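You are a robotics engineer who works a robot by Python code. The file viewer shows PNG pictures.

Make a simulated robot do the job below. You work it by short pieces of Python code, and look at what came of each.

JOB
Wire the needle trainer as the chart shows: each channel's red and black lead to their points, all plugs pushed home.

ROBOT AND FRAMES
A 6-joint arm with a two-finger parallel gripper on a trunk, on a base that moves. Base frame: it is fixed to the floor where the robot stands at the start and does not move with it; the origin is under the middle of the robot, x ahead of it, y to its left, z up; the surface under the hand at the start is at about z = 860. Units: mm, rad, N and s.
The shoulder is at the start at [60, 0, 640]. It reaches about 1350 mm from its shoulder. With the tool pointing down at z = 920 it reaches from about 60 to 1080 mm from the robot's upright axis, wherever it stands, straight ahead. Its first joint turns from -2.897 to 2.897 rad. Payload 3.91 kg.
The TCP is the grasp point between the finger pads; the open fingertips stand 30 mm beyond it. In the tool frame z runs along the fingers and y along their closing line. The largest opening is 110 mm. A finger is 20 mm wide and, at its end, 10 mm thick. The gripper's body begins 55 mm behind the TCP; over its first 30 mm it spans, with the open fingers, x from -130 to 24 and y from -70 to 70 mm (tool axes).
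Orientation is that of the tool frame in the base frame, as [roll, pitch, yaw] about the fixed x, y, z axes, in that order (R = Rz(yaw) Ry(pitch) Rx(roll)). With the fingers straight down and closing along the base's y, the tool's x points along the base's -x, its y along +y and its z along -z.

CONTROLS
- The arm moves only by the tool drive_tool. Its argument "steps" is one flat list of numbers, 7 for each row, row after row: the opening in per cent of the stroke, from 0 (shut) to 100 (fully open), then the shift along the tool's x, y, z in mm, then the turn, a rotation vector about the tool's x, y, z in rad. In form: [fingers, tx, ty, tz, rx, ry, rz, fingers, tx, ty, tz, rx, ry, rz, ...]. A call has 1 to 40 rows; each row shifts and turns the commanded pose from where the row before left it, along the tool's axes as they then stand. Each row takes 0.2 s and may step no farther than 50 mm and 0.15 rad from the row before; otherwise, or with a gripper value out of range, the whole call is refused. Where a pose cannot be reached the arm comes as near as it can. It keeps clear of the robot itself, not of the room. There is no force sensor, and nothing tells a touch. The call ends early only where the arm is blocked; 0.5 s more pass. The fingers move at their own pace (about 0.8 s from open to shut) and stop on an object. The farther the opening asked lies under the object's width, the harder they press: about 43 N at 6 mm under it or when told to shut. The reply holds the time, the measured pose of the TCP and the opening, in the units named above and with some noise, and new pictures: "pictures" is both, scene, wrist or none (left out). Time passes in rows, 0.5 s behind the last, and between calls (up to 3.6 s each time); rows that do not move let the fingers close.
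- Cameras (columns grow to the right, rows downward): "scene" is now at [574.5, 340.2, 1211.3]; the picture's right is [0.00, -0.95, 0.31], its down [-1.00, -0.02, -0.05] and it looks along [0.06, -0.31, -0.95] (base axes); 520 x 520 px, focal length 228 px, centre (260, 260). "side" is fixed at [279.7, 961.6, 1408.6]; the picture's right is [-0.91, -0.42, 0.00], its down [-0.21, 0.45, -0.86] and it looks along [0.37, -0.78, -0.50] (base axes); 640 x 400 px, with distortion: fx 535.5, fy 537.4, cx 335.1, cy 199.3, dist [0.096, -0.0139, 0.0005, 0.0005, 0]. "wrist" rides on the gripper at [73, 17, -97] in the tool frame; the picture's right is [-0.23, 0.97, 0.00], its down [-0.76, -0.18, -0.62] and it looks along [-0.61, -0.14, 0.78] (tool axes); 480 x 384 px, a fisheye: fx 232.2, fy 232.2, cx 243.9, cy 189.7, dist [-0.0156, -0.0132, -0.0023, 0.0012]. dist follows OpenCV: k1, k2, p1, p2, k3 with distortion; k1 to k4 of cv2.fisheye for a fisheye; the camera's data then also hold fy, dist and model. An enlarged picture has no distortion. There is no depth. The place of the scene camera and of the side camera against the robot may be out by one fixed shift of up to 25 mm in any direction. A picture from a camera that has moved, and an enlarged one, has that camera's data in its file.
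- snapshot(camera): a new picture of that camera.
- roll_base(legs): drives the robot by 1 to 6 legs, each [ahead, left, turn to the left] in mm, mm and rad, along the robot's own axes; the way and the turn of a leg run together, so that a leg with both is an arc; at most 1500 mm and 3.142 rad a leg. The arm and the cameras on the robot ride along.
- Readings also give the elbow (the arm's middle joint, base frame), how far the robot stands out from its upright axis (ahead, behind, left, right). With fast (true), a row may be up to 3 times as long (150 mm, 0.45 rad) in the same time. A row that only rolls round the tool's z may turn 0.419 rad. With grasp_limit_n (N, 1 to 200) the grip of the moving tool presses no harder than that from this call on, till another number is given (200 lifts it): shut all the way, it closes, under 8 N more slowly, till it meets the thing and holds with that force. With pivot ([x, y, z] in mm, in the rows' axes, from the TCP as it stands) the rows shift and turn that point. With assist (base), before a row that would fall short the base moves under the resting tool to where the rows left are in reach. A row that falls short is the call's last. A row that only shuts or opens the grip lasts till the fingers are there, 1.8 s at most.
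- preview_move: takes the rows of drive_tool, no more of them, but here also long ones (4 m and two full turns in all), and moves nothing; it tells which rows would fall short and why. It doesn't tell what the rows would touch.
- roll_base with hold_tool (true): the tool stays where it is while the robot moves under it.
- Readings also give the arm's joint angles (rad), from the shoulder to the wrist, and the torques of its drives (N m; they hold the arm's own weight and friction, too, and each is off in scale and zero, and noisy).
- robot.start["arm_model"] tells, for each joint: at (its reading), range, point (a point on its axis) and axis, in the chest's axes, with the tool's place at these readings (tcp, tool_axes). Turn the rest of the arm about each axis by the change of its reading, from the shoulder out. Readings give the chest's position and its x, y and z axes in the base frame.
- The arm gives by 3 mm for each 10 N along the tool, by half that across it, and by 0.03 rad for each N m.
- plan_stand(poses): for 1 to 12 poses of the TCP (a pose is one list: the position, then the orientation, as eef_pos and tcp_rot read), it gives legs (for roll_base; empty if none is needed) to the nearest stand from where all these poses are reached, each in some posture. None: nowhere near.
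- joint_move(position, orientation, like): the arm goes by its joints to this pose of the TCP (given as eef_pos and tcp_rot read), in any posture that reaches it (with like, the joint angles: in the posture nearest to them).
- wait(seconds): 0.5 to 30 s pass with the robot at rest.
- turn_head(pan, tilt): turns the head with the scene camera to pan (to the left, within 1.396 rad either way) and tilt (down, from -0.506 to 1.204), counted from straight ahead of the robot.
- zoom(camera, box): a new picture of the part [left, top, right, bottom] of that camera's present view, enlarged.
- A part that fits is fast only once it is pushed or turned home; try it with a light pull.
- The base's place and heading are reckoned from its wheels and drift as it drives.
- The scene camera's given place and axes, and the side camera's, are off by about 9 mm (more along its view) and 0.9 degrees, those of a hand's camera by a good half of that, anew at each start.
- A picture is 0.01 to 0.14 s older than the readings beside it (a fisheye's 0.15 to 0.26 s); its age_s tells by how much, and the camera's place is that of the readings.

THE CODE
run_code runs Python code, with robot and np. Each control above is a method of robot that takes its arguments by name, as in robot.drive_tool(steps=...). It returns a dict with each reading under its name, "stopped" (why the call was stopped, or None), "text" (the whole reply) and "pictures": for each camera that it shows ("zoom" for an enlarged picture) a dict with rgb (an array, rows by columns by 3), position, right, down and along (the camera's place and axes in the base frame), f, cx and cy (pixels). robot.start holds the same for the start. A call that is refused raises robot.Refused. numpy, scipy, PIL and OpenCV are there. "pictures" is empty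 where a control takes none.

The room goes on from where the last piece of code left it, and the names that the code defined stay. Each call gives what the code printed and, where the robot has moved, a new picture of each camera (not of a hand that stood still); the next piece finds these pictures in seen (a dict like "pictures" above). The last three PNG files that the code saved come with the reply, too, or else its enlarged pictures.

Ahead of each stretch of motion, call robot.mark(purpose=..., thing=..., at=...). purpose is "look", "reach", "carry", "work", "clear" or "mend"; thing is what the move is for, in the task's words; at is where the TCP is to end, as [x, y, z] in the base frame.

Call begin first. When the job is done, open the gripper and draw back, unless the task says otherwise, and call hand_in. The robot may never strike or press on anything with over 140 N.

Request:
begin()

```text
The code runs in /workdir/runs/start0.
time_s: 0.0
eef_pos: [457.7, 380.2, 1201.7]
tcp_rot: [3.141, -0.002, 3.141]
width: 110.1
joint angles: [-0.764, -0.035, 0.0, 1.368, 0.0, 1.808, 0.764]
joint torques: [-0.2, -16.2, -2.3, -14.83, 0.2, 0.28, 0.46]
elbow: [79.8, 18.6, 1235.6]
robot x, y, heading: [0.9, -1.2, -0.001]
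stands out: [589.0, 305.0, 450.0, 305.0]
chest position: [60.7, 0.5, 639.7]
chest axes: [[1.0, 0.0, -0.0023], [0.0, 1.0, -0.0013], [0.0023, 0.0013, 1.0]]
head pan, tilt: [-0.318, -0.058]
at 0 s; pictures: scene, wrist, side
```

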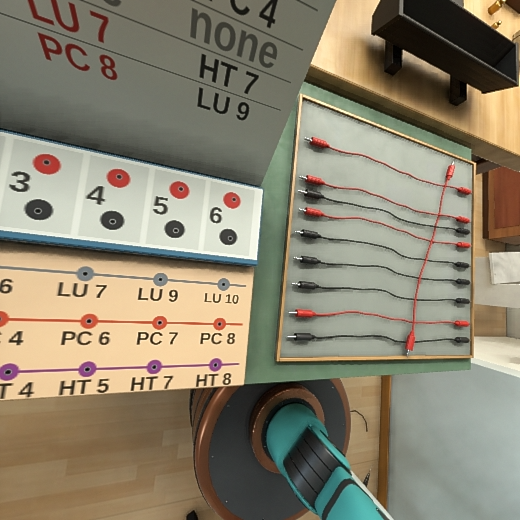

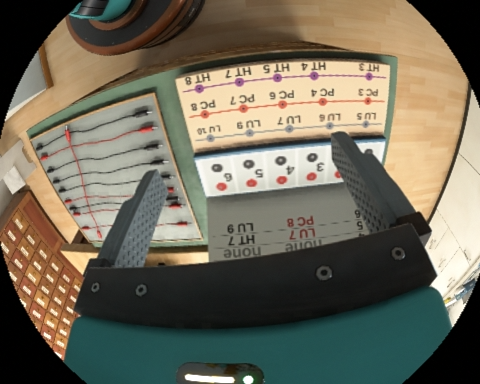

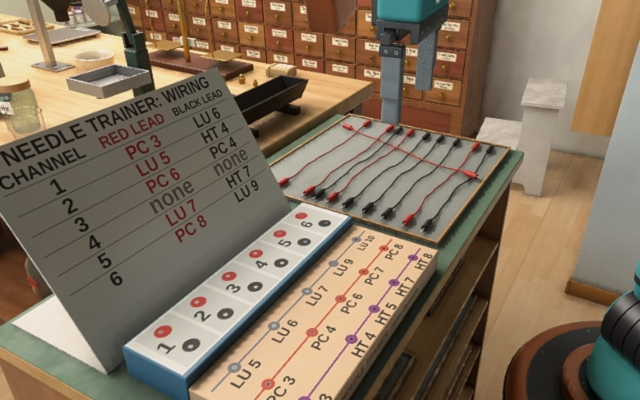

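```python
from PIL import Image
import cv2
print(robot.start.keys())
for k,v in robot.start.items():
    if k not in ('pictures',): print(k, v)
for c,p in robot.start['pictures'].items():
    print(c,{k:v for k,v in p.items() if k!='rgb'})
def z(cam,box,name):
    r=robot.zoom(camera=cam,box=box)
    p=r['pictures']['zoom']
    Image.fromarray(p['rgb']).save(name)
    print({k:v for k,v in p.items() if k!='rgb'},p['rgb'].shape)
    return p
z('side',[0,60,300,360],'a.png')
z('side',[260,100,540,260],'b.png')
z('side',[110,190,450,400],'c.png')
```

```text
dict_keys(['stopped', 'text', 'time_s', 'eef_pos', 'tcp_rot', 'width', 'joint angles', 'joint torques', 'elbow', 'robot x, y, heading', 'stands out', 'chest position', 'chest axes', 'head pan, tilt', 'pictures', 'arm_model'])
stopped None
text time_s: 0.0
eef_pos: [457.7, 380.2, 1201.7]
tcp_rot: [3.141, -0.002, 3.141]
width: 110.1
joint angles: [-0.764, -0.035, 0.0, 1.368, 0.0, 1.808, 0.764]
joint torques: [-0.2, -16.2, -2.3, -14.83, 0.2, 0.28, 0.46]
elbow: [79.8, 18.6, 1235.6]
robot x, y, heading: [0.9, -1.2, -0.001]
stands out: [589.0, 305.0, 450.0, 305.0]
chest position: [60.7, 0.5, 639.7]
chest axes: [[1.0, 0.0, -0.0023], [0.0, 1.0, -0.0013], [0.0023, 0.0013, 1.0]]
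head pan, tilt: [-0.318, -0.058]
time_s 0.0
eef_pos [457.7, 380.2, 1201.7]
tcp_rot [3.141, -0.002, 3.141]
width 110.1
joint angles [-0.764, -0.035, 0.0, 1.368, 0.0, 1.808, 0.764]
joint torques [-0.2, -16.2, -2.3, -14.83, 0.2, 0.28, 0.46]
elbow [79.8, 18.6, 1235.6]
robot x, y, heading [0.9, -1.2, -0.001]
stands out [589.0, 305.0, 450.0, 305.0]
chest position [60.7, 0.5, 639.7]
chest axes [[1.0, 0.0, -0.0023], [0.0, 1.0, -0.0013], [0.0023, 0.0013, 1.0]]
head pan, tilt [-0.318, -0.058]
arm_model {'at': [-0.76428, -0.03508, 0.0, 1.36747, -0.00052, 1.80764, 0.76428], 'range': [[-2.86234, 2.86234], [-1.46608, 2.05949], [0.0, 0.0], [0.03491, 2.56563], [-2.86234, 2.86234], [-2.00713, 2.00713], [-3.00197, 3.00197]], 'point': [[-1.1, -0.6, -149.3], [-1.4, -0.8, 0.7], [-6.4, -5.3, 178.4], [15.6, 16.0, 594.8], [130.3, 126.1, 681.5], [391.1, 376.2, 770.2], [391.4, 376.3, 700.2]], 'axis': [[0.0023, 0.0013, -1.0], [-0.692, 0.7219, -0.0007], [0.0, 0.0, 0.0], [-0.692, 0.7219, -0.0007], [0.701, 0.6721, 0.2386], [-0.6919, 0.722, -0.0011], [0.0036, 0.0019, -1.0]], 'slides': [False, False, False, False, False, False, False], 'tcp': [391.9, 376.6, 565.2], 'tool_axes': [[-1.0, 0.0002, -0.0036], [0.0002, 1.0, 0.0019], [0.0036, 0.0019, -1.0]]}
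scene {'position': array([ 574.5,  340.2, 1211.3]), 'right': array([ 1.000e-04, -9.497e-01,  3.132e-01]), 'down': array([-0.9984, -0.0176, -0.0531]), 'along': array([ 0.056 , -0.3127, -0.9482]), 'f': 228.3, 'cx': 260.0, 'cy': 260.0, 'age_s': 0.103}
wrist {'position': array([ 384.9,  397.1, 1299.6]), 'right': array([ 0.2279,  0.9737, -0.0021]), 'down': array([ 0.763 , -0.1773,  0.6216]), 'along': array([ 0.6049, -0.1433, -0.7833]), 'f': 232.2, 'cx': 243.9, 'cy': 189.7, 'fy': 232.2, 'dist': array([-0.0156, -0.0132, -0.0023,  0.0012]), 'model': 'fisheye', 'age_s': 0.227}
side {'position': array([ 279.7,  961.6, 1408.6]), 'right': array([-0.9057, -0.4239,  0.    ]), 'down': array([-0.2127,  0.4545, -0.865 ]), 'along': array([ 0.3667, -0.7834, -0.5018]), 'f': 535.5, 'cx': 335.1, 'cy': 199.3, 'fy': 537.4, 'dist': array([ 0.096 , -0.0139,  0.0005,  0.0005,  0.    ]), 'model': 'radial', 'age_s': 0.079}
{'position': array([ 279.7,  961.6, 1408.6]), 'right': array([-0.9057, -0.4239,  0.    ]), 'down': array([-0.2127,  0.4545, -0.865 ]), 'along': array([ 0.3667, -0.7834, -0.5018]), 'f': 716.2, 'cx': 437.2, 'cy': 184.4, 'age_s': 0.079} (397, 640, 3)
{'position': array([ 279.7,  961.6, 1408.6]), 'right': array([-0.9057, -0.4239,  0.    ]), 'down': array([-0.2127,  0.4545, -0.865 ]), 'along': array([ 0.3667, -0.7834, -0.5018]), 'f': 1237.3, 'cx': 173.1, 'cy': 242.4, 'age_s': 0.079} (397, 640, 3)
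{'position': array([ 279.7,  961.6, 1408.6]), 'right': array([-0.9057, -0.4239,  0.    ]), 'down': array([-0.2127,  0.4545, -0.865 ]), 'along': array([ 0.3667, -0.7834, -0.5018]), 'f': 1020.0, 'cx': 422.1, 'cy': 19.3, 'age_s': 0.079} (397, 640, 3)
at 0 s; pictures: a.png, b.png, c.png
```

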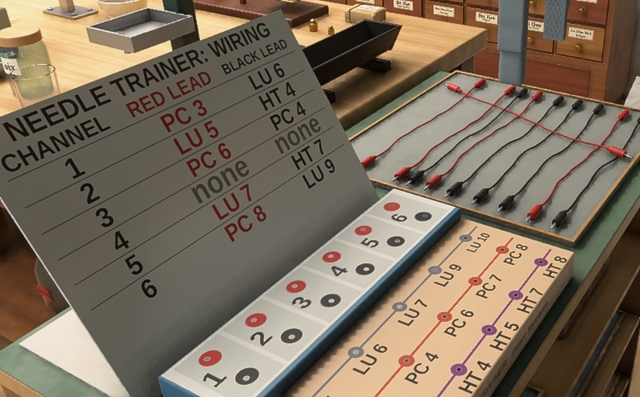

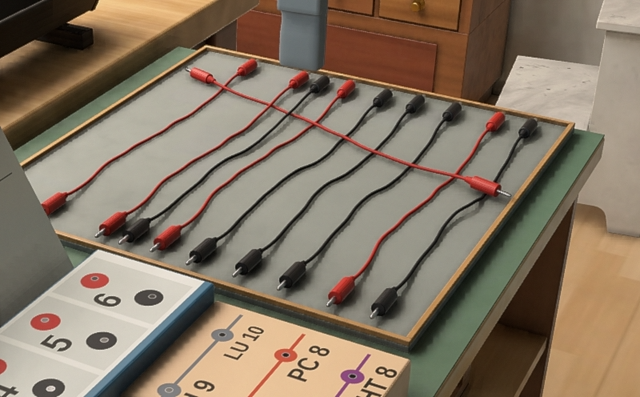

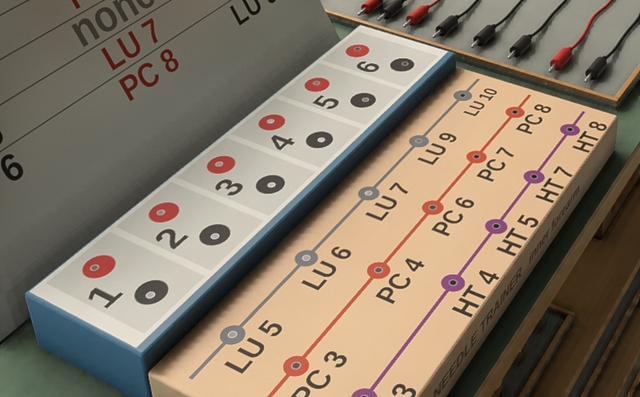

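```python
z('scene',[260,90,490,380],'a.png')
z('scene',[280,120,370,230],'b.png')
z('scene',[0,130,280,410],'c.png')
```

```text
{'position': array([ 574.5,  340.2, 1211.3]), 'right': array([ 1.000e-04, -9.497e-01,  3.132e-01]), 'down': array([-0.9984, -0.0176, -0.0531]), 'along': array([ 0.056 , -0.3127, -0.9482]), 'f': 409.3, 'cx': 53.8, 'cy': 304.8, 'age_s': 0.103} (520, 520, 3)
{'position': array([ 574.5,  340.2, 1211.3]), 'right': array([ 1.000e-04, -9.497e-01,  3.132e-01]), 'down': array([-0.9984, -0.0176, -0.0531]), 'along': array([ 0.056 , -0.3127, -0.9482]), 'f': 1079.1, 'cx': -47.3, 'cy': 661.8, 'age_s': 0.103} (520, 520, 3)
{'position': array([ 574.5,  340.2, 1211.3]), 'right': array([ 1.000e-04, -9.497e-01,  3.132e-01]), 'down': array([-0.9984, -0.0176, -0.0531]), 'along': array([ 0.056 , -0.3127, -0.9482]), 'f': 423.9, 'cx': 482.9, 'cy': 241.4, 'age_s': 0.103} (520, 520, 3)
at 0 s; pictures: a.png, b.png, c.png
```

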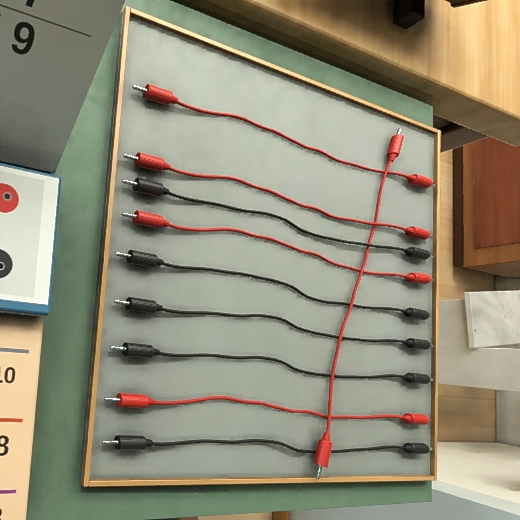

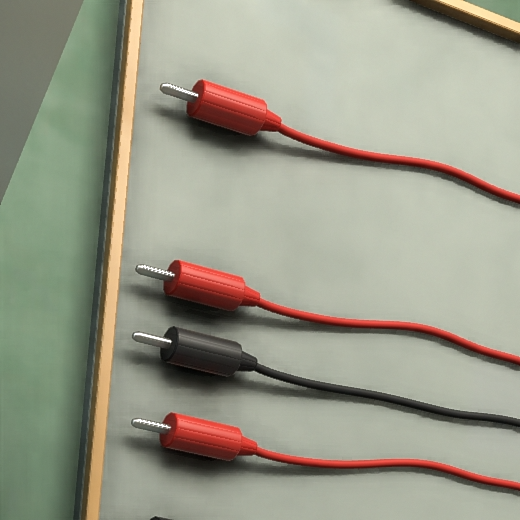

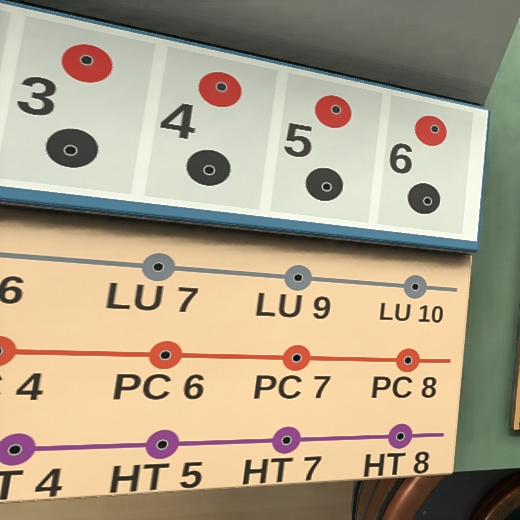

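```python
z('side',[0,70,280,260],'a.png')
z('side',[390,180,470,240],'b.png')
z('wrist',[20,40,420,280],'c.png')
```

```text
{'position': array([ 279.7,  961.6, 1408.6]), 'right': array([-0.9057, -0.4239,  0.    ]), 'down': array([-0.2127,  0.4545, -0.865 ]), 'along': array([ 0.3667, -0.7834, -0.5018]), 'f': 1127.8, 'cx': 688.5, 'cy': 269.7, 'age_s': 0.079} (397, 640, 3)
{'position': array([ 279.7,  961.6, 1408.6]), 'right': array([-0.9057, -0.4239,  0.    ]), 'down': array([-0.2127,  0.4545, -0.865 ]), 'along': array([ 0.3667, -0.7834, -0.5018]), 'f': 3561.3, 'cx': -308.2, 'cy': 127.7, 'age_s': 0.079} (397, 640, 3)
{'position': array([ 384.9,  397.1, 1299.6]), 'right': array([ 0.2279,  0.9737, -0.0021]), 'down': array([ 0.763 , -0.1773,  0.6216]), 'along': array([ 0.6049, -0.1433, -0.7833]), 'f': 140.7, 'cx': 301.7, 'cy': 301.7, 'age_s': 0.227} (480, 480, 3)
at 0 s; pictures: a.png, b.png, c.png
```

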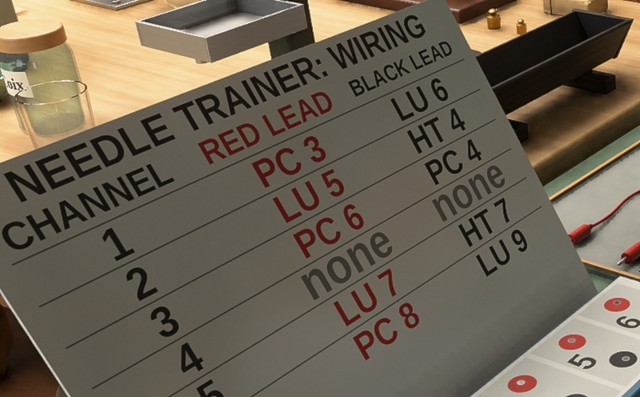

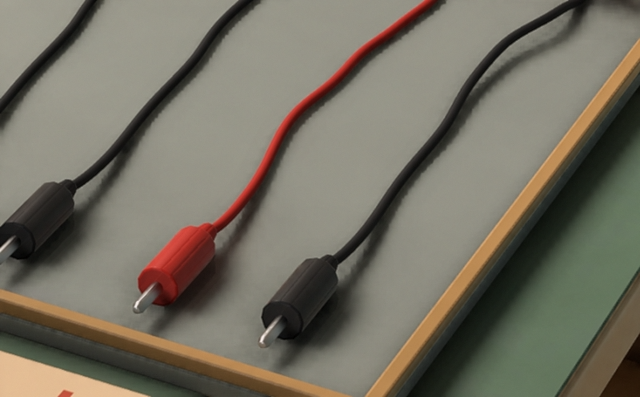

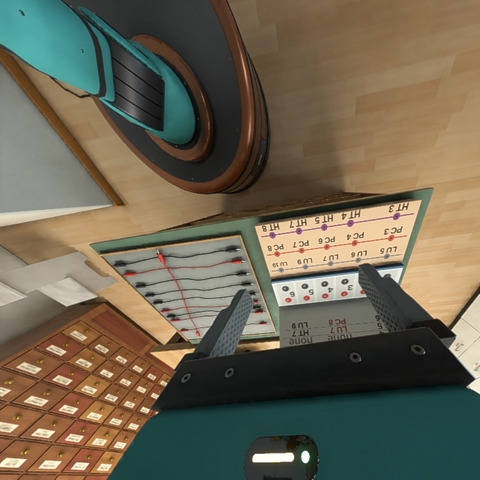

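```python
z('side',[280,0,500,136],'a.png')
z('wrist',[120,100,440,300],'b.png')
def proj(cam,P):
    P=np.atleast_2d(np.array(P,float))-cam['position']
    x=P@cam['right'];y=P@cam['down'];zz=P@cam['along']
    m=cam.get('model')
    fy=cam.get('fy',cam['f'])
    if m=='fisheye':
        r=np.hypot(x,y);th=np.arctan2(r,zz);k=cam['dist']
        td=th*(1+k[0]*th**2+k[1]*th**4+k[2]*th**6+k[3]*th**8)
        s=td/np.maximum(r,1e-9)
        return np.c_[cam['cx']+cam['f']*x*s,cam['cy']+fy*y*s]
    a=x/zz;b=y/zz
    if m=='radial':
        k1,k2,p1,p2,k3=cam['dist'];r2=a*a+b*b
        s=1+k1*r2+k2*r2**2+k3*r2**3
        a,b=a*s+2*p1*a*b+p2*(r2+2*a*a),b*s+p1*(r2+2*b*b)+2*p2*a*b
    return np.c_[cam['cx']+cam['f']*a,cam['cy']+fy*b]
S0=robot.start['pictures']
print(proj(S0['side'],[[457.7,380.2,1201.7],[457.7,380.2,1171.7],[587.7,380.2,1256.7],[587.7,310.2,1256.7],[587.7,450.2,1256.7],[574.5,340.2,1211.3],[384.9,397.1,1299.6]]))
```

```text
{'position': array([ 279.7,  961.6, 1408.6]), 'right': array([-0.9057, -0.4239,  0.    ]), 'down': array([-0.2127,  0.4545, -0.865 ]), 'along': array([ 0.3667, -0.7834, -0.5018]), 'f': 1570.4, 'cx': 161.2, 'cy': 577.4, 'age_s': 0.079} (397, 640, 3)
{'position': array([ 384.9,  397.1, 1299.6]), 'right': array([ 0.2279,  0.9737, -0.0021]), 'down': array([ 0.763 , -0.1773,  0.6216]), 'along': array([ 0.6049, -0.1433, -0.7833]), 'f': 238.5, 'cx': 157.0, 'cy': 219.0, 'age_s': 0.227} (480, 480, 3)
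[[408.59640272  92.7886275 ]
 [406.75305148 117.33753029]
 [307.8893281   32.49723541]
 [332.94317975  20.73315509]
 [278.21097345  46.32399122]
 [332.33139099  63.42411824]
 [481.72210832  10.74705424]]
at 0 s; pictures: a.png, b.png
```

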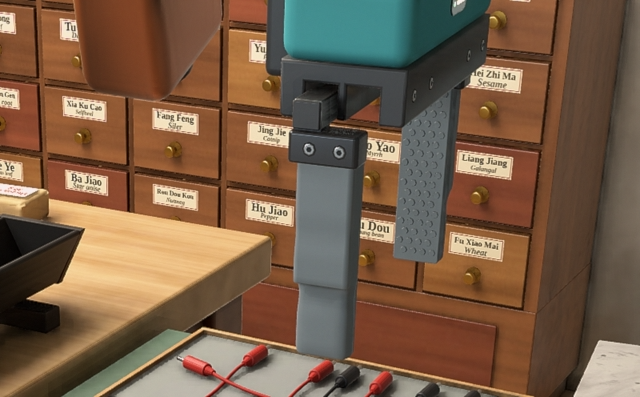

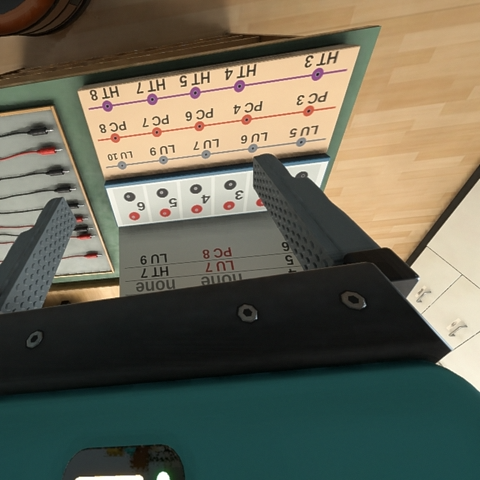

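```python
z('scene',[160,170,250,260],'a.png')
z('side',[140,290,246,356],'b.png')
z('side',[220,310,326,376],'c.png')
```

```text
{'position': array([ 574.5,  340.2, 1211.3]), 'right': array([ 1.000e-04, -9.497e-01,  3.132e-01]), 'down': array([-0.9984, -0.0176, -0.0531]), 'along': array([ 0.056 , -0.3127, -0.9482]), 'f': 1318.9, 'cx': 577.8, 'cy': 520.0, 'age_s': 0.103} (520, 520, 3)
{'position': array([ 279.7,  961.6, 1408.6]), 'right': array([-0.9057, -0.4239,  0.    ]), 'down': array([-0.2127,  0.4545, -0.865 ]), 'along': array([ 0.3667, -0.7834, -0.5018]), 'f': 3245.6, 'cx': 1170.0, 'cy': -539.5, 'age_s': 0.079} (397, 640, 3)
{'position': array([ 279.7,  961.6, 1408.6]), 'right': array([-0.9057, -0.4239,  0.    ]), 'down': array([-0.2127,  0.4545, -0.865 ]), 'along': array([ 0.3667, -0.7834, -0.5018]), 'f': 3260.6, 'cx': 695.2, 'cy': -665.1, 'age_s': 0.079} (397, 640, 3)
at 0 s; pictures: a.png, b.png, c.png
```

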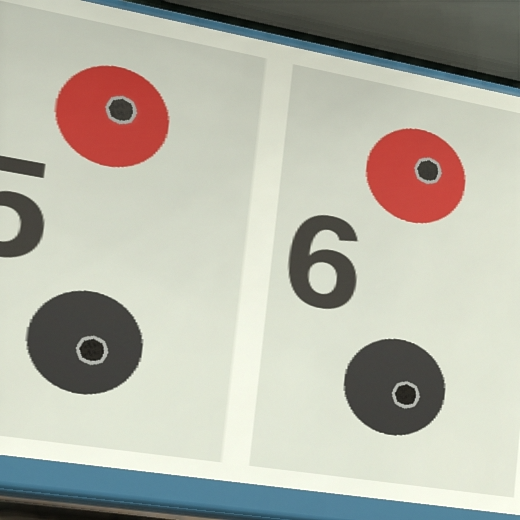

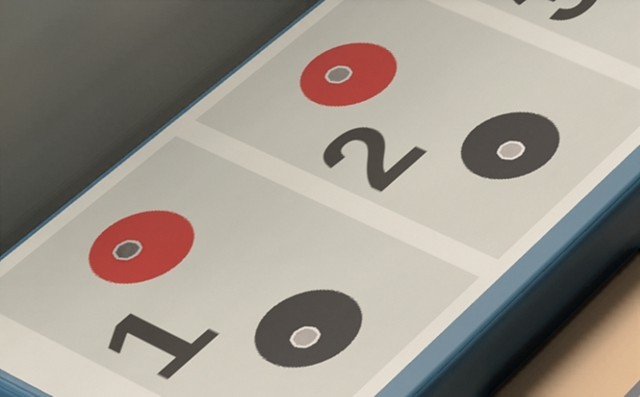

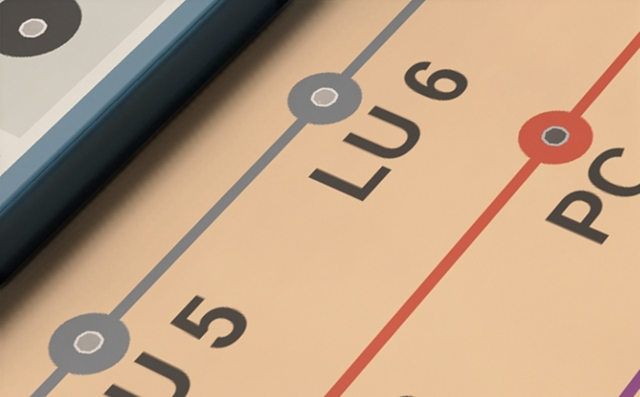

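```python
np.set_printoptions(precision=2,suppress=True,linewidth=160)
from scipy.spatial.transform import Rotation as Rot
from scipy.optimize import least_squares
def ray(cam,uv):
    u,v=uv
    a=(u-cam['cx'])/cam['f'];b=(v-cam['cy'])/cam.get('fy',cam['f'])
    m=cam.get('model')
    if m=='fisheye':
        td=np.hypot(a,b);k=cam['dist'];th=td
        for i in range(20): th=td/(1+k[0]*th**2+k[1]*th**4+k[2]*th**6+k[3]*th**8)
        s=np.sin(th)/max(td,1e-9); d=np.array([a*s,b*s,np.cos(th)])
    elif m=='radial':
        q=cv2.undistortPoints(np.array([[[a,b]]]),np.eye(3),np.array(cam['dist']))[0,0]; d=np.array([q[0],q[1],1])
    else: d=np.array([a,b,1.])
    d=d[0]*cam['right']+d[1]*cam['down']+d[2]*cam['along']
    return np.array(cam['position'],float),d/np.linalg.norm(d)
def tri(rays):
    A=np.zeros((3,3));b=np.zeros(3)
    for o,d in rays:
        M=np.eye(3)-np.outer(d,d);A+=M;b+=M@o
    P=np.linalg.solve(A,b)
    return P,[np.linalg.norm(np.cross(P-o,d)) for o,d in rays]
def onz(cam,uv,zz):
    o,d=ray(cam,uv);return o+d*(zz-o[2])/d[2]
sc=dict(R3=(47,162),R4=(119,177),R5=(181,189),R6=(234,199.5),B3=(38,210.5),B4=(112.5,221),B5=(176,230.5),B6=(230,238),LU7=(85,273.5),LU9=(160,279.5),LU10=(223.5,284),PC6=(89,321),PC7=(160,323),PC8=(219.5,324),HT4=(8,372),HT5=(87,369),HT7=(154,367),HT8=(215.5,365))
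sd=dict(R1=(94,267),R2=(162,212),R3=(219,164),R4=(270,121),R5=(315,85),R6=(356,50),B1=(150,294),B2=(215,235),B3=(270,185),B4=(319,140),B5=(363,100),B6=(402,65),LU5=(232,335),LU6=(306,258),LU7=(369,193),LU9=(419,141),LU10=(462,95),PC3=(296,366),PC4=(378,270),PC6=(432,207),PC7=(476,157),PC8=(515,112),HT4=(453,283),HT5=(496,226),HT7=(534,177),HT8=(570,130))
cz={k:S0['side'][k] for k in ('position','right','down','along')};cz.update(f=1020.,cx=422.1,cy=19.3)
for k in sc:
    P,e=tri([ray(S0['scene'],sc[k]),ray(cz,sd[k])]);print(k,P,np.round(e,1))
```

```text
R3 [682.38 472.99 928.65] [4.4 4.4]
R4 [676.57 409.57 928.14] [3.5 3.5]
R5 [672.41 345.11 924.48] [3.1 3.1]
R6 [667.04 280.24 924.01] [2.5 2.5]
B3 [632.99 478.44 928.62] [3.7 3.7]
B4 [627.98 414.59 927.31] [3. 3.]
B5 [622.49 349.94 925.85] [2.1 2.1]
B6 [617.54 285.19 923.76] [1.5 1.5]
LU7 [570.55 441.89 914.56] [3.5 3.5]
LU9 [563.94 366.85 913.32] [2.8 2.8]
LU10 [558.09 290.76 912.16] [2. 2.]
PC6 [520.05 436.78 914.74] [2.4 2.4]
PC7 [513.48 366.17 913.  ] [1.6 1.6]
PC8 [507.33 295.59 912.45] [1.7 1.7]
HT4 [475.03 501.85 915.89] [2.6 2.6]
HT5 [469.53 436.78 915.14] [2.2 2.2]
HT7 [463.43 371.41 913.78] [1.6 1.6]
HT8 [457.08 300.46 912.78] [1. 1.]
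at 0 s; pictures: none, as the robot has not moved
```

```python
ca={k:S0['scene'][k] for k in ('position','right','down','along')};ca.update(f=409.3,cx=53.8,cy=304.8)
cb={k:S0['side'][k] for k in ('position','right','down','along')};cb.update(f=1237.3,cx=173.1,cy=242.4)
pairs={'n2':((151,162),(112,223)),'n3':((149,188),(137,229)),'n4':((149,220),(168,237)),'n5':((142,259),(204,251)),'n6':((141,306),(250,262)),'n7':((139,351),(292,273)),'n8':((134,401),(342,289)),'n9':((130,443),(384,301)),
'f1':((420,181),(247,66)),'f2':((418,233),(299,78)),'f3':((418,253),(320,84)),'f4':((418,278),(345,89)),'f5':((417,314),(383,98)),'f6':((416,344),(414,103)),'f7':((416,378),(452,112)),'f8':((415,419),(495,121)),'f9':((415,448),(529,128)),
'xa':((396,146),(202,76)),'xb':((324,451),(485,186)),'trayNL':((83,482),(408,343)),'trayFL':((437,481),(574,123)),'trayFR':((441,130),(207,45))}
for k,(a,b) in pairs.items():
    P,e=tri([ray(ca,a),ray(cb,b)]);print(k,P,np.round(e,1))
print(onz(ca,(158,95),880),onz(ca,(127,7),885))
# chart
for uv in [(0,140),(110,372),(300,203),(222,66),(0,395),(125,347),(187,378),(352,217),(300,203)]:
    print(uv,[onz(S0['side'],uv,zz) for zz in (860,926,1150)])
print(tri([ray(S0['scene'],(214,104)),ray(S0['side'],(240,196))]))
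print(tri([ray(S0['scene'],(66,53)),ray(S0['side'],(181,234))]))
print(tri([ray(S0['scene'],(232,37)),ray(S0['side'],(230,161))]))
```

```text
n2 [726.45 136.97 885.4 ] [2.1 2.1]
n3 [700.79 140.28 887.1 ] [2.3 2.3]
n4 [671.55 139.73 885.75] [2.1 2.1]
n5 [635.25 146.45 884.33] [2.2 2.2]
n6 [592.57 148.77 885.52] [1.8 1.8]
n7 [553.27 153.3  887.89] [0.7 0.7]
n8 [509.47 158.4  887.23] [0.8 0.8]
n9 [473.89 163.48 888.61] [0.8 0.8]
f1 [ 750.08 -232.31  890.07] [1.8 1.8]
f2 [ 686.78 -226.74  888.76] [1.8 1.8]
f3 [ 664.21 -233.06  883.68] [1.3 1.3]
f4 [ 633.37 -225.54  886.47] [1. 1.]
f5 [ 590.49 -223.21  884.9 ] [0.9 0.9]
f6 [ 554.92 -212.49  889.39] [1.6 1.6]
f7 [ 515.2  -215.27  885.82] [1.4 1.4]
f8 [ 469.18 -205.02  888.83] [1.3 1.3]
f9 [ 435.53 -206.71  886.72] [1.6 1.6]
xa [ 793.86 -208.35  880.09] [1.7 1.7]
xb [446.44 -62.29 888.38] [0.6 0.6]
trayNL [443.3  205.27 884.02] [1.6 1.6]
trayFL [ 396.28 -236.35  888.63] [0.4 0.4]
trayFR [ 826.43 -294.56  880.7 ] [2.4 2.4]
[798.11 125.39 880.  ] [873.61 160.63 885.  ]
(0, 140) [array([1536.88,  190.51,  860.  ]), array([1385.63,  283.28,  926.  ]), array([ 872.31,  598.12, 1150.  ])]
(110, 372) [array([756.42, 630.23, 860.  ]), array([699.07, 670.1 , 926.  ]), array([ 504.42,  805.4 , 1150.  ])]
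(300, 203) [array([738.44, 148.56, 860.  ]), array([683.25, 246.38, 926.  ]), array([ 495.94,  578.35, 1150.  ])]
(222, 66) [array([1434.09, -568.13,  860.  ]), array([1295.21, -384.09,  926.  ]), array([ 823.86,  240.51, 1150.  ])]
(0, 395) [array([850.49, 708.82, 860.  ]), array([781.82, 739.23, 926.  ]), array([ 548.76,  842.44, 1150.  ])]
(125, 347) [array([770.87, 589.75, 860.  ]), array([711.78, 634.49, 926.  ]), array([ 511.23,  786.32, 1150.  ])]
(187, 378) [array([659.78, 598.34, 860.  ]), array([614.05, 642.04, 926.  ]), array([ 458.86,  790.36, 1150.  ])]
(352, 217) [array([622.26, 152.78, 860.  ]), array([581.05, 250.09, 926.  ]), array([ 441.18,  580.34, 1150.  ])]
(300, 203) [array([738.44, 148.56, 860.  ]), array([683.25, 246.38, 926.  ]), array([ 495.94,  578.35, 1150.  ])]
(array([765.17, 311.25, 955.6 ]), [np.float64(2.371067481127595), np.float64(2.3710674811274535)])
(array([777.76, 449.  , 959.43]), [np.float64(3.3670763120292073), np.float64(3.367076312029069)])
(array([ 784.9 ,  302.93, 1015.41]), [np.float64(3.846145396945112), np.float64(3.8461453969449133)])
at 0 s; pictures: none, as the robot has not moved
```

```python
import time, pickle
SZ={'scene':(520,520),'side':(640,400),'wrist':(480,384)}
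CUR=dict(S0)
def zoomP(cn,P,mag=6,cam=None):
    cam=cam or CUR[cn]
    u,v=proj(cam,P)[0];W,H=SZ[cn]
    w=W/mag;h=H/mag
    if cn=='wrist': w=h=W/mag
    l=np.clip(u-w/2,0,W-w);t=np.clip(v-h/2,0,H-h)
    return robot.zoom(camera=cn,box=[float(l),float(t),float(l+w),float(t+h)])['pictures']['zoom']
def rect(p,P,half=10,res=0.1,zz=None):
    # top view: up = +X, left = +Y
    n=int(2*half/res);g=(np.arange(n)-(n-1)/2)*res
    cc,rr=np.meshgrid(g,g)
    Q=np.c_[(P[0]-rr).ravel(),(P[1]-cc).ravel(),np.full(n*n,P[2])]
    uv=proj(p,Q).astype(np.float32)-0.5
    return cv2.remap(p['rgb'],uv[:,0].reshape(n,n),uv[:,1].reshape(n,n),cv2.INTER_LINEAR)
sock0={}
for k in sd:
    if k in sc: sock0[k]=tri([ray(S0['scene'],sc[k]),ray(cz,sd[k])])[0]
    else: sock0[k]=onz(cz,sd[k],931 if k[0] in 'RB' else 917)
sock0['HT3']=sock0['PC3']+np.array([-50,5,0])
for k in sock0: print(k,sock0[k])
t=time.time()
ZZ={}
for cn in ('scene','side','wrist'):
    for k,P in sock0.items():
        u,v=proj(CUR[cn],P)[0];W,H=SZ[cn]
        if 2<u<W-2 and 2<v<H-2: ZZ[cn,k]=zoomP(cn,P)
print(time.time()-t)
def sheet(ims,nc):
    h,w=ims[0].shape[:2];nr=-(-len(ims)//nc)
    S=np.zeros((nr*h,nc*w,3),np.uint8)
    for i,im in enumerate(ims): S[i//nc*h:(i//nc+1)*h,i%nc*w:(i%nc+1)*w]=im
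    return S
def lab(im,s):
    im=np.ascontiguousarray(im);cv2.putText(im,s,(2,14),cv2.FONT_HERSHEY_SIMPLEX,0.5,(0,160,255),1);return im
for cn,nm in zip(('scene','side','wrist'),'abc'):
    Image.fromarray(sheet([lab(rect(ZZ[c,k],sock0[k],half=20,res=0.25),k) for c,k in ZZ if c==cn],7)).save(nm+'.png')
print({k:v for k,v in ZZ['wrist','PC6'].items() if k!='rgb'})
```

```text
R1 [686.53 601.54 931.  ]
R2 [679.94 538.4  931.  ]
R3 [682.38 472.99 928.65]
R4 [676.57 409.57 928.14]
R5 [672.41 345.11 924.48]
R6 [667.04 280.24 924.01]
B1 [637.87 605.45 931.  ]
B2 [632.37 542.24 931.  ]
B3 [632.99 478.44 928.62]
B4 [627.98 414.59 927.31]
B5 [622.49 349.94 925.85]
B6 [617.54 285.19 923.76]
LU5 [579.74 601.47 917.  ]
LU6 [572.9  522.66 917.  ]
LU7 [570.55 441.89 914.56]
LU9 [563.94 366.85 913.32]
LU10 [558.09 290.76 912.16]
PC3 [530.73 605.47 917.  ]
PC4 [523.01 512.   917.  ]
PC6 [520.05 436.78 914.74]
PC7 [513.48 366.17 913.  ]
PC8 [507.33 295.59 912.45]
HT4 [475.03 501.85 915.89]
HT5 [469.53 436.78 915.14]
HT7 [463.43 371.41 913.78]
HT8 [457.08 300.46 912.78]
HT3 [480.73 610.47 917.  ]
48.7732675075531
{'position': array([ 384.9,  397.1, 1299.6]), 'right': array([ 0.23,  0.97, -0.  ]), 'down': array([ 0.76, -0.18,  0.62]), 'along': array([ 0.6 , -0.14, -0.78]), 'f': 1105.6, 'cx': 12.1, 'cy': 687.3, 'age_s': 0.227}
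at 0 s; pictures: a.png, b.png, c.png
```

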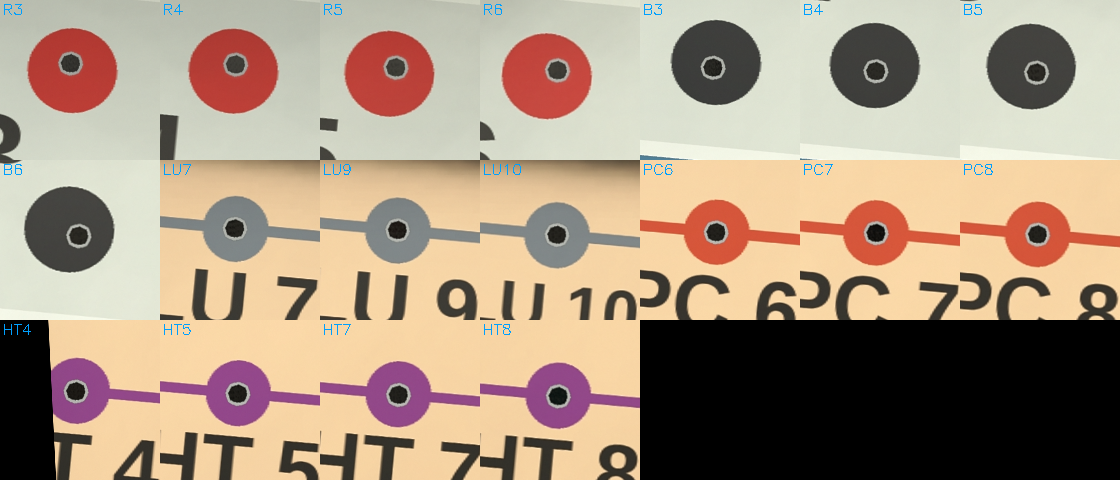

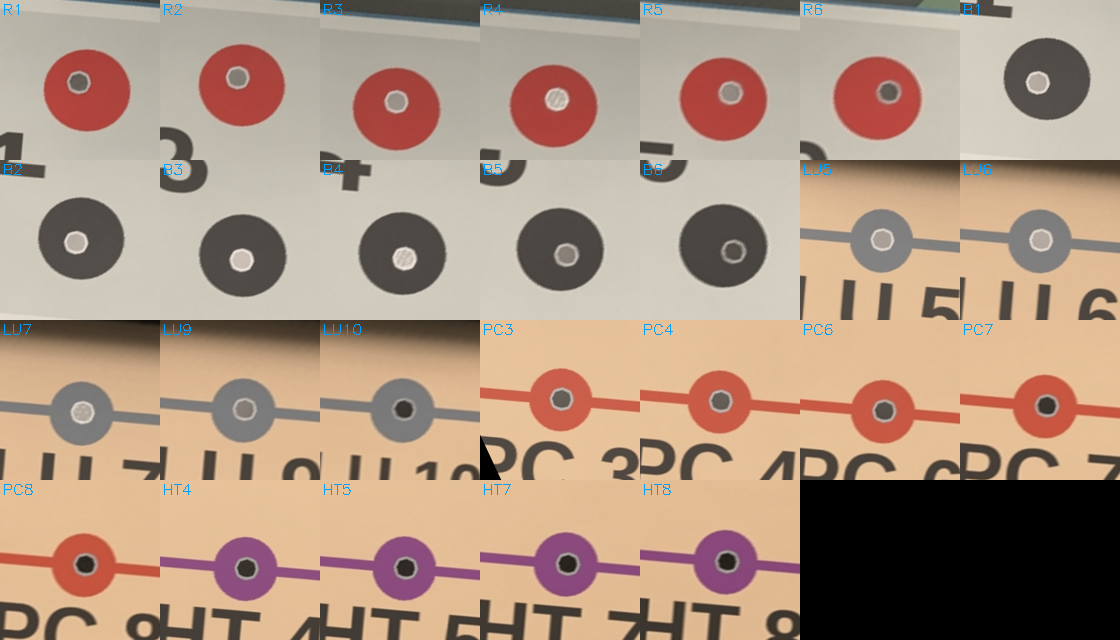

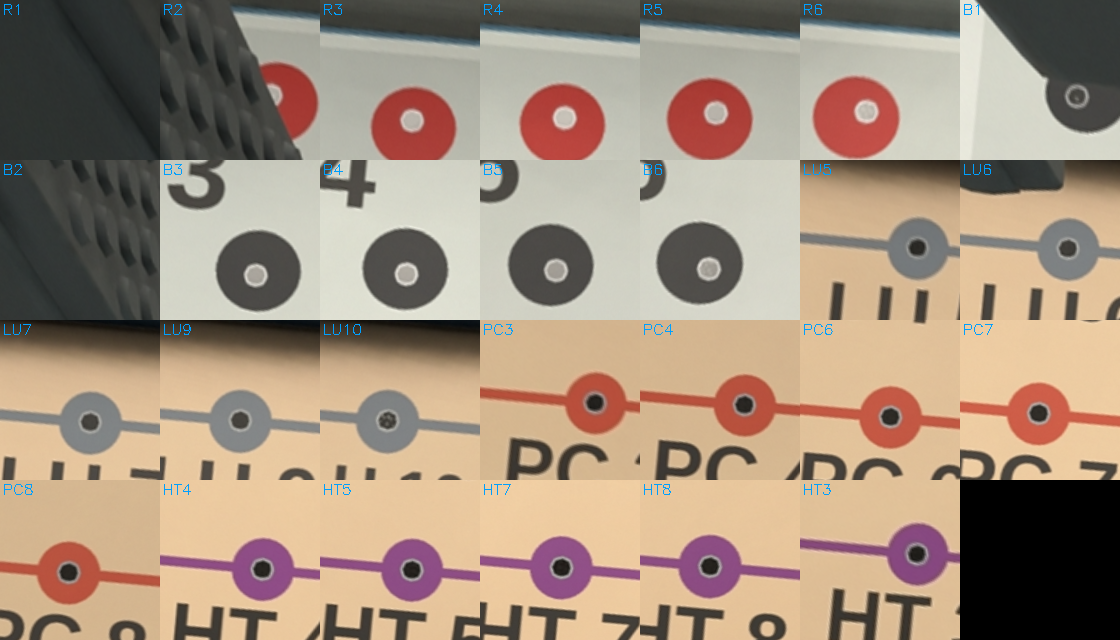

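```python
from scipy import ndimage as ndi
from scipy.optimize import minimize
ANG=np.linspace(0,2*np.pi,48,endpoint=False)
def findring(p,P,search=14,res=0.1,r0=2.95):
    half=search+5
    im=rect(p,P,half=half,res=res).astype(np.float32)
    I=ndi.gaussian_filter(im[...,1:].mean(2),1.0)
    n=I.shape[0]
    k=int(4.2/res);yy,xx=np.mgrid[-k:k+1,-k:k+1]*res;r=np.hypot(xx,yy)
    K=np.exp(-((r-(r0-0.3))/0.2)**2);K/=K.sum()
    K2=np.exp(-((r-(r0+0.5))/0.3)**2);K2/=K2.sum()
    C=cv2.filter2D(I,-1,(K-K2).astype(np.float32))
    m=int(5/res);C[:m]=-99;C[-m:]=-99;C[:,:m]=-99;C[:,-m:]=-99
    r_,c_=np.unravel_index(C.argmax(),C.shape)
    def f(x):
        a=ndi.map_coordinates(I,[x[0]+(x[2]-.2)/res*np.sin(ANG),x[1]+(x[2]-.2)/res*np.cos(ANG)],order=1)
        b=ndi.map_coordinates(I,[x[0]+(x[2]+.2)/res*np.sin(ANG),x[1]+(x[2]+.2)/res*np.cos(ANG)],order=1)
        return -(a-b).mean()
    o=minimize(f,[r_,c_,r0],method='Nelder-Mead',options=dict(initial_simplex=np.array([[r_,c_,r0],[r_+1.5,c_,r0],[r_,c_+1.5,r0],[r_,c_,r0+.1]]),xatol=.01))
    x=o.x
    Q=np.array([P[0]-(x[0]-(n-1)/2)*res,P[1]-(x[1]-(n-1)/2)*res,P[2]])
    return Q,x[2],-o.fun
def camdir(p,Q):
    d=np.array(Q)-p['position'];d/=np.linalg.norm(d)
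    return np.array([d@p['right'],d@p['down'],d@p['along']])
RING={};ims={'scene':[],'side':[],'wrist':[]}
for (cn,k),p in ZZ.items():
    if cn=='wrist' and k in('R1','R2','B2'): continue
    Q,r,s=findring(p,sock0[k]);RING[cn,k]=Q
    im=lab(rect(p,Q,half=6,res=0.1),f'{k} {r:.2f} {s:.0f}');cv2.circle(im,(60,60),2,(0,255,0),1);ims[cn].append(im)
Image.fromarray(sheet(ims['scene']+ims['side']+ims['wrist'],10)).save('a.png')
pf1=robot.zoom(camera='wrist',box=[305,110,385,190])['pictures']['zoom'];pf2=robot.zoom(camera='wrist',box=[105,150,185,230])['pictures']['zoom']
Image.fromarray(np.hstack([pf2['rgb'],pf1['rgb']])).save('b.png')
ps1=robot.zoom(camera='side',box=[355,60,461,126])['pictures']['zoom']
Image.fromarray(cv2.resize(ps1['rgb'],None,fx=2,fy=2,interpolation=cv2.INTER_CUBIC)).save('c.png')
for p in (pf2,pf1,ps1):print(p['f'],p['cx'],p['cy'])
```

```text
1095.3 763.8 238.3
1015.6 -274.2 451.7
3249.6 -119.3 837.2
at 0 s; pictures: a.png, b.png, c.png
```

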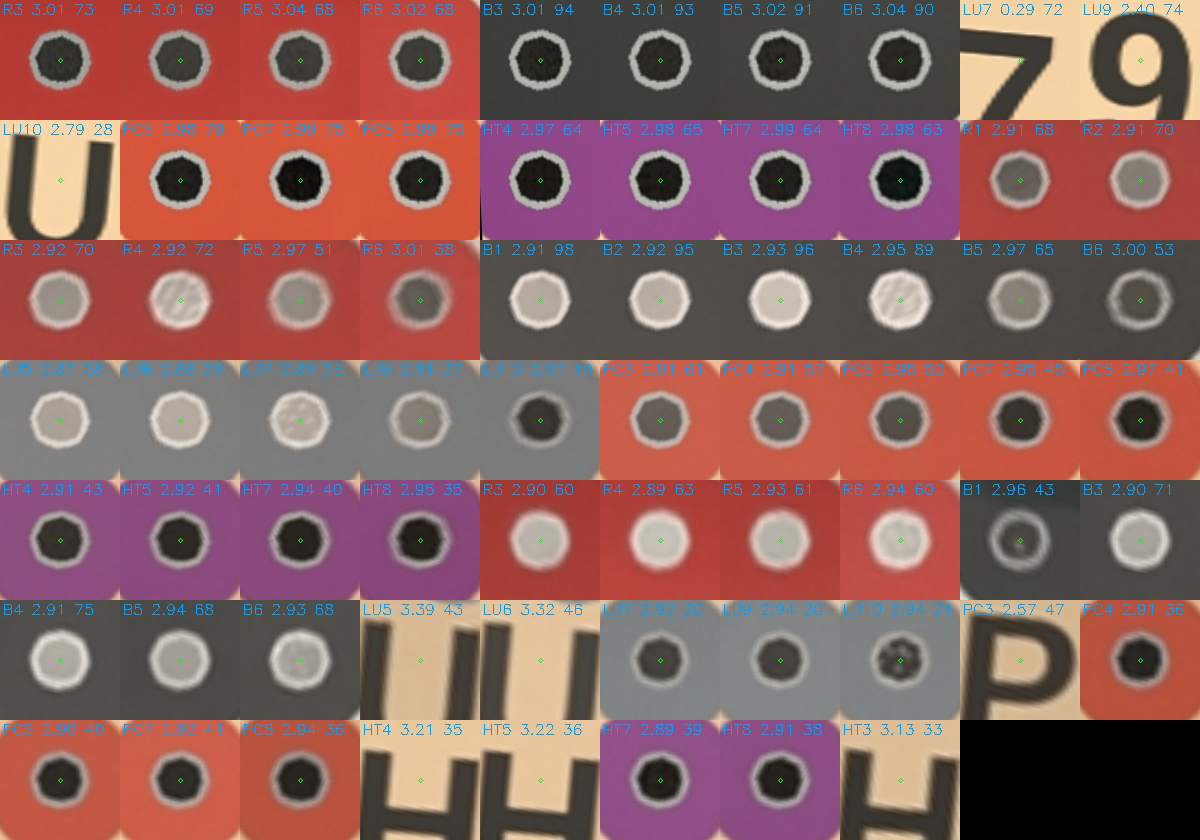

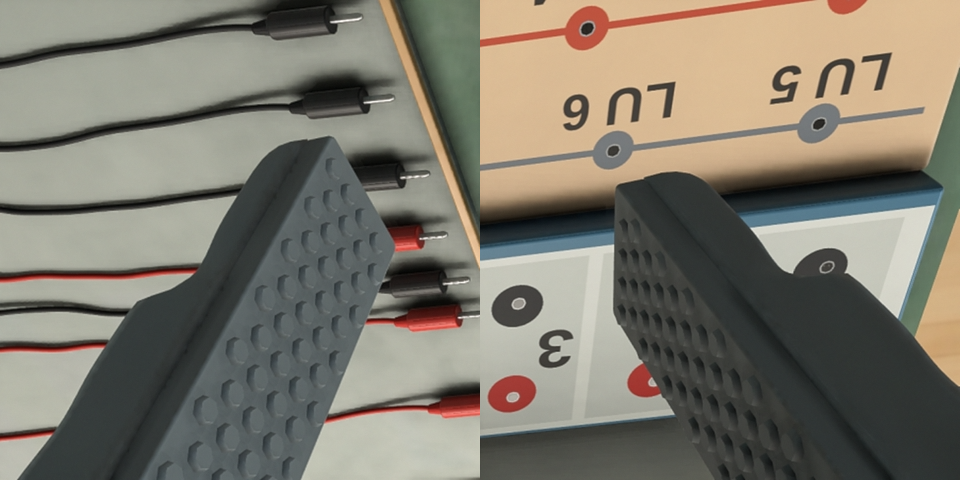

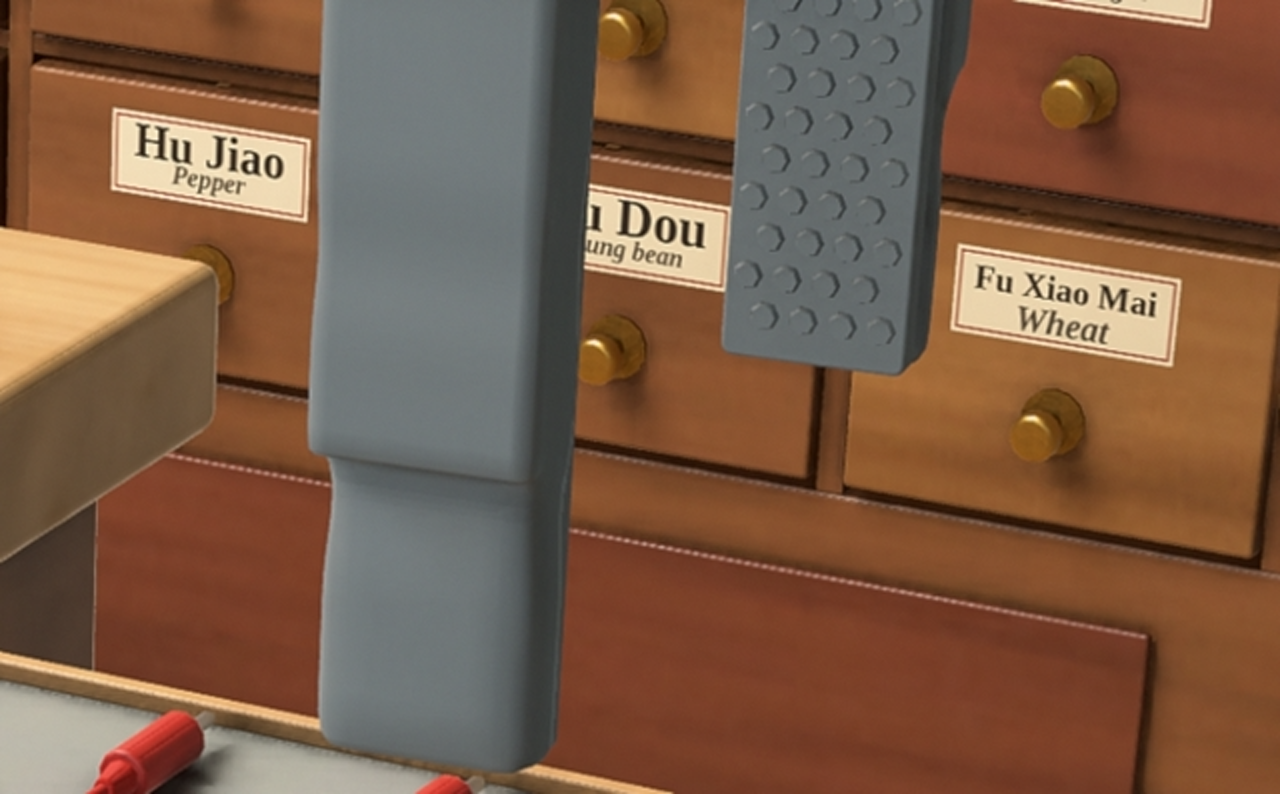

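```python
for cn,k,off in [('scene','LU7',(3,1)),('scene','LU9',(2.5,.5)),('scene','LU10',(1.5,1)),('wrist','LU5',(-2,-9.5)),('wrist','LU6',(-2,-7)),('wrist','PC3',(-.5,-9)),('wrist','HT4',(-2,-5.5)),('wrist','HT5',(-2.5,-3)),('wrist','HT3',(1.5,-9))]:
    Q,r,s=findring(ZZ[cn,k],sock0[k]+np.r_[off,0],search=2);RING[cn,k]=Q;print(cn,k,Q-sock0[k],r,s)
np.set_printoptions(precision=4)
for i in range(4):
    r=robot.snapshot(camera='wrist')
    print({k:v for k,v in r.items() if k not in('pictures','text')})
    p=r['pictures']['wrist'];print(p['position'],p['right'],p['along'])
print(r['text'])
```

```text
scene LU7 [2.84 1.26 0.  ] 2.9286617324936586 37.887271881103516
scene LU9 [2.43 0.62 0.  ] 2.9315654001424942 38.81304931640625
scene LU10 [1.25 0.75 0.  ] 2.92422329982546 39.503231048583984
wrist LU5 [-1.94 -9.38  0.  ] 2.936045943665616 12.793877601623535
wrist LU6 [-2.17 -7.02  0.  ] 2.908845195211364 19.97077178955078
wrist PC3 [-0.7  -8.77  0.  ] 2.9531311385254426 27.700590133666992
wrist HT4 [-2.34 -5.59  0.  ] 2.899636454101385 38.01436996459961
wrist HT5 [-2.51 -2.99  0.  ] 2.882191535141886 37.81827926635742
wrist HT3 [ 1.48 -9.26  0.  ] 2.890742064791682 30.468656539916992
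{'stopped': None, 'taken': ''}
[ 384.9  397.1 1299.6] [ 0.2279  0.9737 -0.0021] [ 0.6049 -0.1433 -0.7833]
{'stopped': None, 'taken': ''}
[ 384.9  397.1 1299.6] [ 0.2279  0.9737 -0.0021] [ 0.6049 -0.1433 -0.7833]
{'stopped': None, 'taken': ''}
[ 384.9  397.1 1299.6] [ 0.2279  0.9737 -0.0021] [ 0.6049 -0.1433 -0.7833]
{'stopped': None, 'taken': ''}
[ 384.9  397.1 1299.6] [ 0.2279  0.9737 -0.0021] [ 0.6049 -0.1433 -0.7833]
taken
at 0 s; pictures: none, as the robot has not moved
```

```python
np.set_printoptions(precision=2)
def Rof(rpy): return Rot.from_euler('xyz',rpy).as_matrix()
def camR(p):
    M=np.c_[p['right'],p['down'],p['along']];U,_,Vt=np.linalg.svd(M);return U@Vt
def pixdir(p,uv):
    d=np.array([(uv[0]-p['cx'])/p['f'],(uv[1]-p['cy'])/p['f'],1.]);return d/np.linalg.norm(d)
VIEWS={}   # id -> (cam name, pos, R)
OBS=[]     # (view id, landmark, dir in cam, sigma rad)
TOBS=[]    # (view id, point in tool, tool pos, tool R, dir, sigma)
LM={k:v.copy() for k,v in sock0.items()}
for cn in S0: VIEWS[cn+'0']=(cn,np.array(S0[cn]['position']),camR(S0[cn]))
for (cn,k),Q in RING.items(): OBS.append((cn+'0',k,camdir(ZZ[cn,k],Q),{'scene':4e-4,'side':2e-4,'wrist':4e-4}[cn]))
T0=np.array(robot.start['eef_pos']);R0=Rof(robot.start['tcp_rot'])
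for p,uv,pt in [(pf2,(330,136),(10,-55,30)),(pf2,(396,242),(-10,-55,30)),(pf1,(135,184),(10,55,30)),(pf1,(134,315),(-10,55,30))]:
    TOBS.append(('wrist0',np.array(pt,float),T0,R0,pixdir(p,uv),3e-3))
for uv,pt in [((722/2,351/2),(-10,-55,30)),((903/2,376/2),(10,-55,30))]:
    TOBS.append(('side0',np.array(pt,float),T0,R0,pixdir(ps1,uv),1e-3))
CAL={cn:np.zeros(6) for cn in ('scene','side','wrist')}
VC={}
def corr(pos,R,c):
    return pos+R@c[:3],R@Rot.from_rotvec(c[3:]).as_matrix()
def BA(vs_t=0.3,vs_r=0.001,verbose=True):
    global CAL,VC
    used=sorted({o[1] for o in OBS});cams=['scene','side','wrist']
    wv=[v for v in VIEWS if VIEWS[v][0]=='wrist' or (VIEWS[v][0]=='scene' and v!='scene0')]
    x0=np.r_[np.concatenate([CAL[c] for c in cams]),np.concatenate([VC.get(v,np.zeros(6)) for v in wv]),np.concatenate([LM[k] for k in used])]
    n0=18+6*len(wv);li={k:i for i,k in enumerate(used)};vl=list(VIEWS);vi={v:i for i,v in enumerate(vl)}
    ov=np.array([vi[o[0]] for o in OBS]);ol=np.array([li[o[1]] for o in OBS]);od=np.array([o[2] for o in OBS]);os_=np.array([o[3] for o in OBS])
    def res(x,split=False):
        cal={c:x[6*i:6*i+6] for i,c in enumerate(cams)};vc={v:x[18+6*i:24+6*i] for i,v in enumerate(wv)}
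        L=x[n0:].reshape(-1,3);PP=[];RR=[];P1=[];R1=[]
        for v in vl:
            cn,pos,R=VIEWS[v];pos,R=corr(pos,R,cal[cn]);P1.append(pos);R1.append(R)
            if v in vc: pos,R=corr(pos,R,vc[v])
            PP.append(pos);RR.append(R)
        PP=np.array(PP);RR=np.array(RR)
        d=np.einsum('ni,nij->nj',L[ol]-PP[ov],RR[ov]);dist=np.linalg.norm(d,axis=1);d/=dist[:,None]
        r1=(d-od)/os_[:,None]
        r2=[]
        for v,pt,T,R,dd,s in TOBS:
            i=vi[v];q=(T+R@pt-P1[i])@R1[i];r2.append((q/np.linalg.norm(q)-dd)/s)
        r3=[cal[c]/np.r_[[st]*3,[sr]*3] for c,st,sr in(('scene',15,.012),('side',15,.012),('wrist',4,.007))]
        r4=[vc[v]/(np.r_[[vs_t]*3,[vs_r]*3] if VIEWS[v][0]=='wrist' else np.r_[[2.]*3,[.005]*3]) for v in wv]
        r5=[]
        for grp in ([k for k in used if k in sock0 and k[0] in 'RB'],[k for k in used if k in sock0 and k[0] not in 'RB']):
            zs=L[[li[k] for k in grp],2];r5.append((zs-zs.mean())/0.1)
        if split: return cal,vc,L,np.linalg.norm(d-od,axis=1)*dist,r2
        return np.concatenate([r1.ravel(),np.ravel(r2),np.ravel(r3),np.ravel(r4),np.concatenate(r5)])
    o=least_squares(res,x0,loss='soft_l1',f_scale=2,x_scale='jac')
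    CAL,VC,L,e,r2=res(o.x,True)
    for k in used: LM[k]=L[li[k]].copy()
    sg=np.sqrt(np.diag(np.linalg.pinv(o.jac.T@o.jac)))
    if verbose:
        print('cost',o.cost,'n',len(o.fun))
        for i,c in enumerate(cams): print(c,CAL[c][:3],np.degrees(CAL[c][3:]),'+-',sg[6*i:6*i+3],np.degrees(sg[6*i+3:6*i+6]))
        for v in vl:
            m=ov==vi[v]
            if m.any(): print(v,m.sum(),'rms mm %.2f max %.2f'%(np.sqrt((e[m]**2).mean()),e[m].max()),(VC[v][:3],np.degrees(VC[v][3:])) if v in VC else '')
        print('tool res',np.round(np.linalg.norm(r2,axis=1),1))
        print('sigma R1',sg[n0+3*li['R1']:n0+3*li['R1']+3])
    return e
e=BA()
for k in sock0: print(k,LM[k])
```

```text
cost 9.057278722322412 n 273
scene [-10.72   6.28  18.88] [0.21 0.55 0.05] +- [0.87 1.44 0.84] [0.13 0.11 0.22]
side [-1.54 13.69  8.44] [0.04 0.02 0.37] +- [2.72 1.32 4.67] [0.06 0.2  0.13]
wrist [ 0.15 -5.08  6.14] [-0.1   0.21  0.14] +- [0.49 0.45 0.61] [0.13 0.16 0.18]
scene0 18 rms mm 0.02 max 0.04 
wrist0 24 rms mm 0.06 max 0.12 (array([-0.01, -0.02, -0.02]), array([-0.,  0.,  0.]))
side0 26 rms mm 0.03 max 0.06 
tool res [1.5 1.5 0.5 0.8 0.3 0.5]
sigma R1 [2.62 1.86 2.66]
R1 [691.15 599.26 913.6 ]
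R2 [685.39 536.19 913.6 ]
R3 [679.47 473.32 913.61]
R4 [673.6  410.36 913.59]
R5 [667.74 347.4  913.59]
R6 [661.92 284.5  913.61]
B1 [641.96 603.82 913.6 ]
B2 [636.15 540.83 913.6 ]
B3 [630.27 477.9  913.61]
B4 [624.41 414.94 913.6 ]
B5 [618.6 352.  913.6]
B6 [612.73 289.02 913.59]
LU5 [583.98 599.28 899.76]
LU6 [576.62 520.62 899.75]
LU7 [569.4  441.9  899.75]
LU9 [562.52 368.11 899.75]
LU10 [555.73 294.35 899.77]
PC3 [534.8  603.87 899.77]
PC4 [526.14 510.47 899.77]
PC6 [519.27 436.63 899.75]
PC7 [512.87 367.76 899.75]
PC8 [506.53 298.9  899.77]
HT4 [475.56 500.27 899.76]
HT5 [469.61 436.28 899.75]
HT7 [463.69 372.32 899.76]
HT8 [457.3  303.44 899.77]
HT3 [485.69 608.48 899.76]
at 0 s; pictures: none, as the robot has not moved
```

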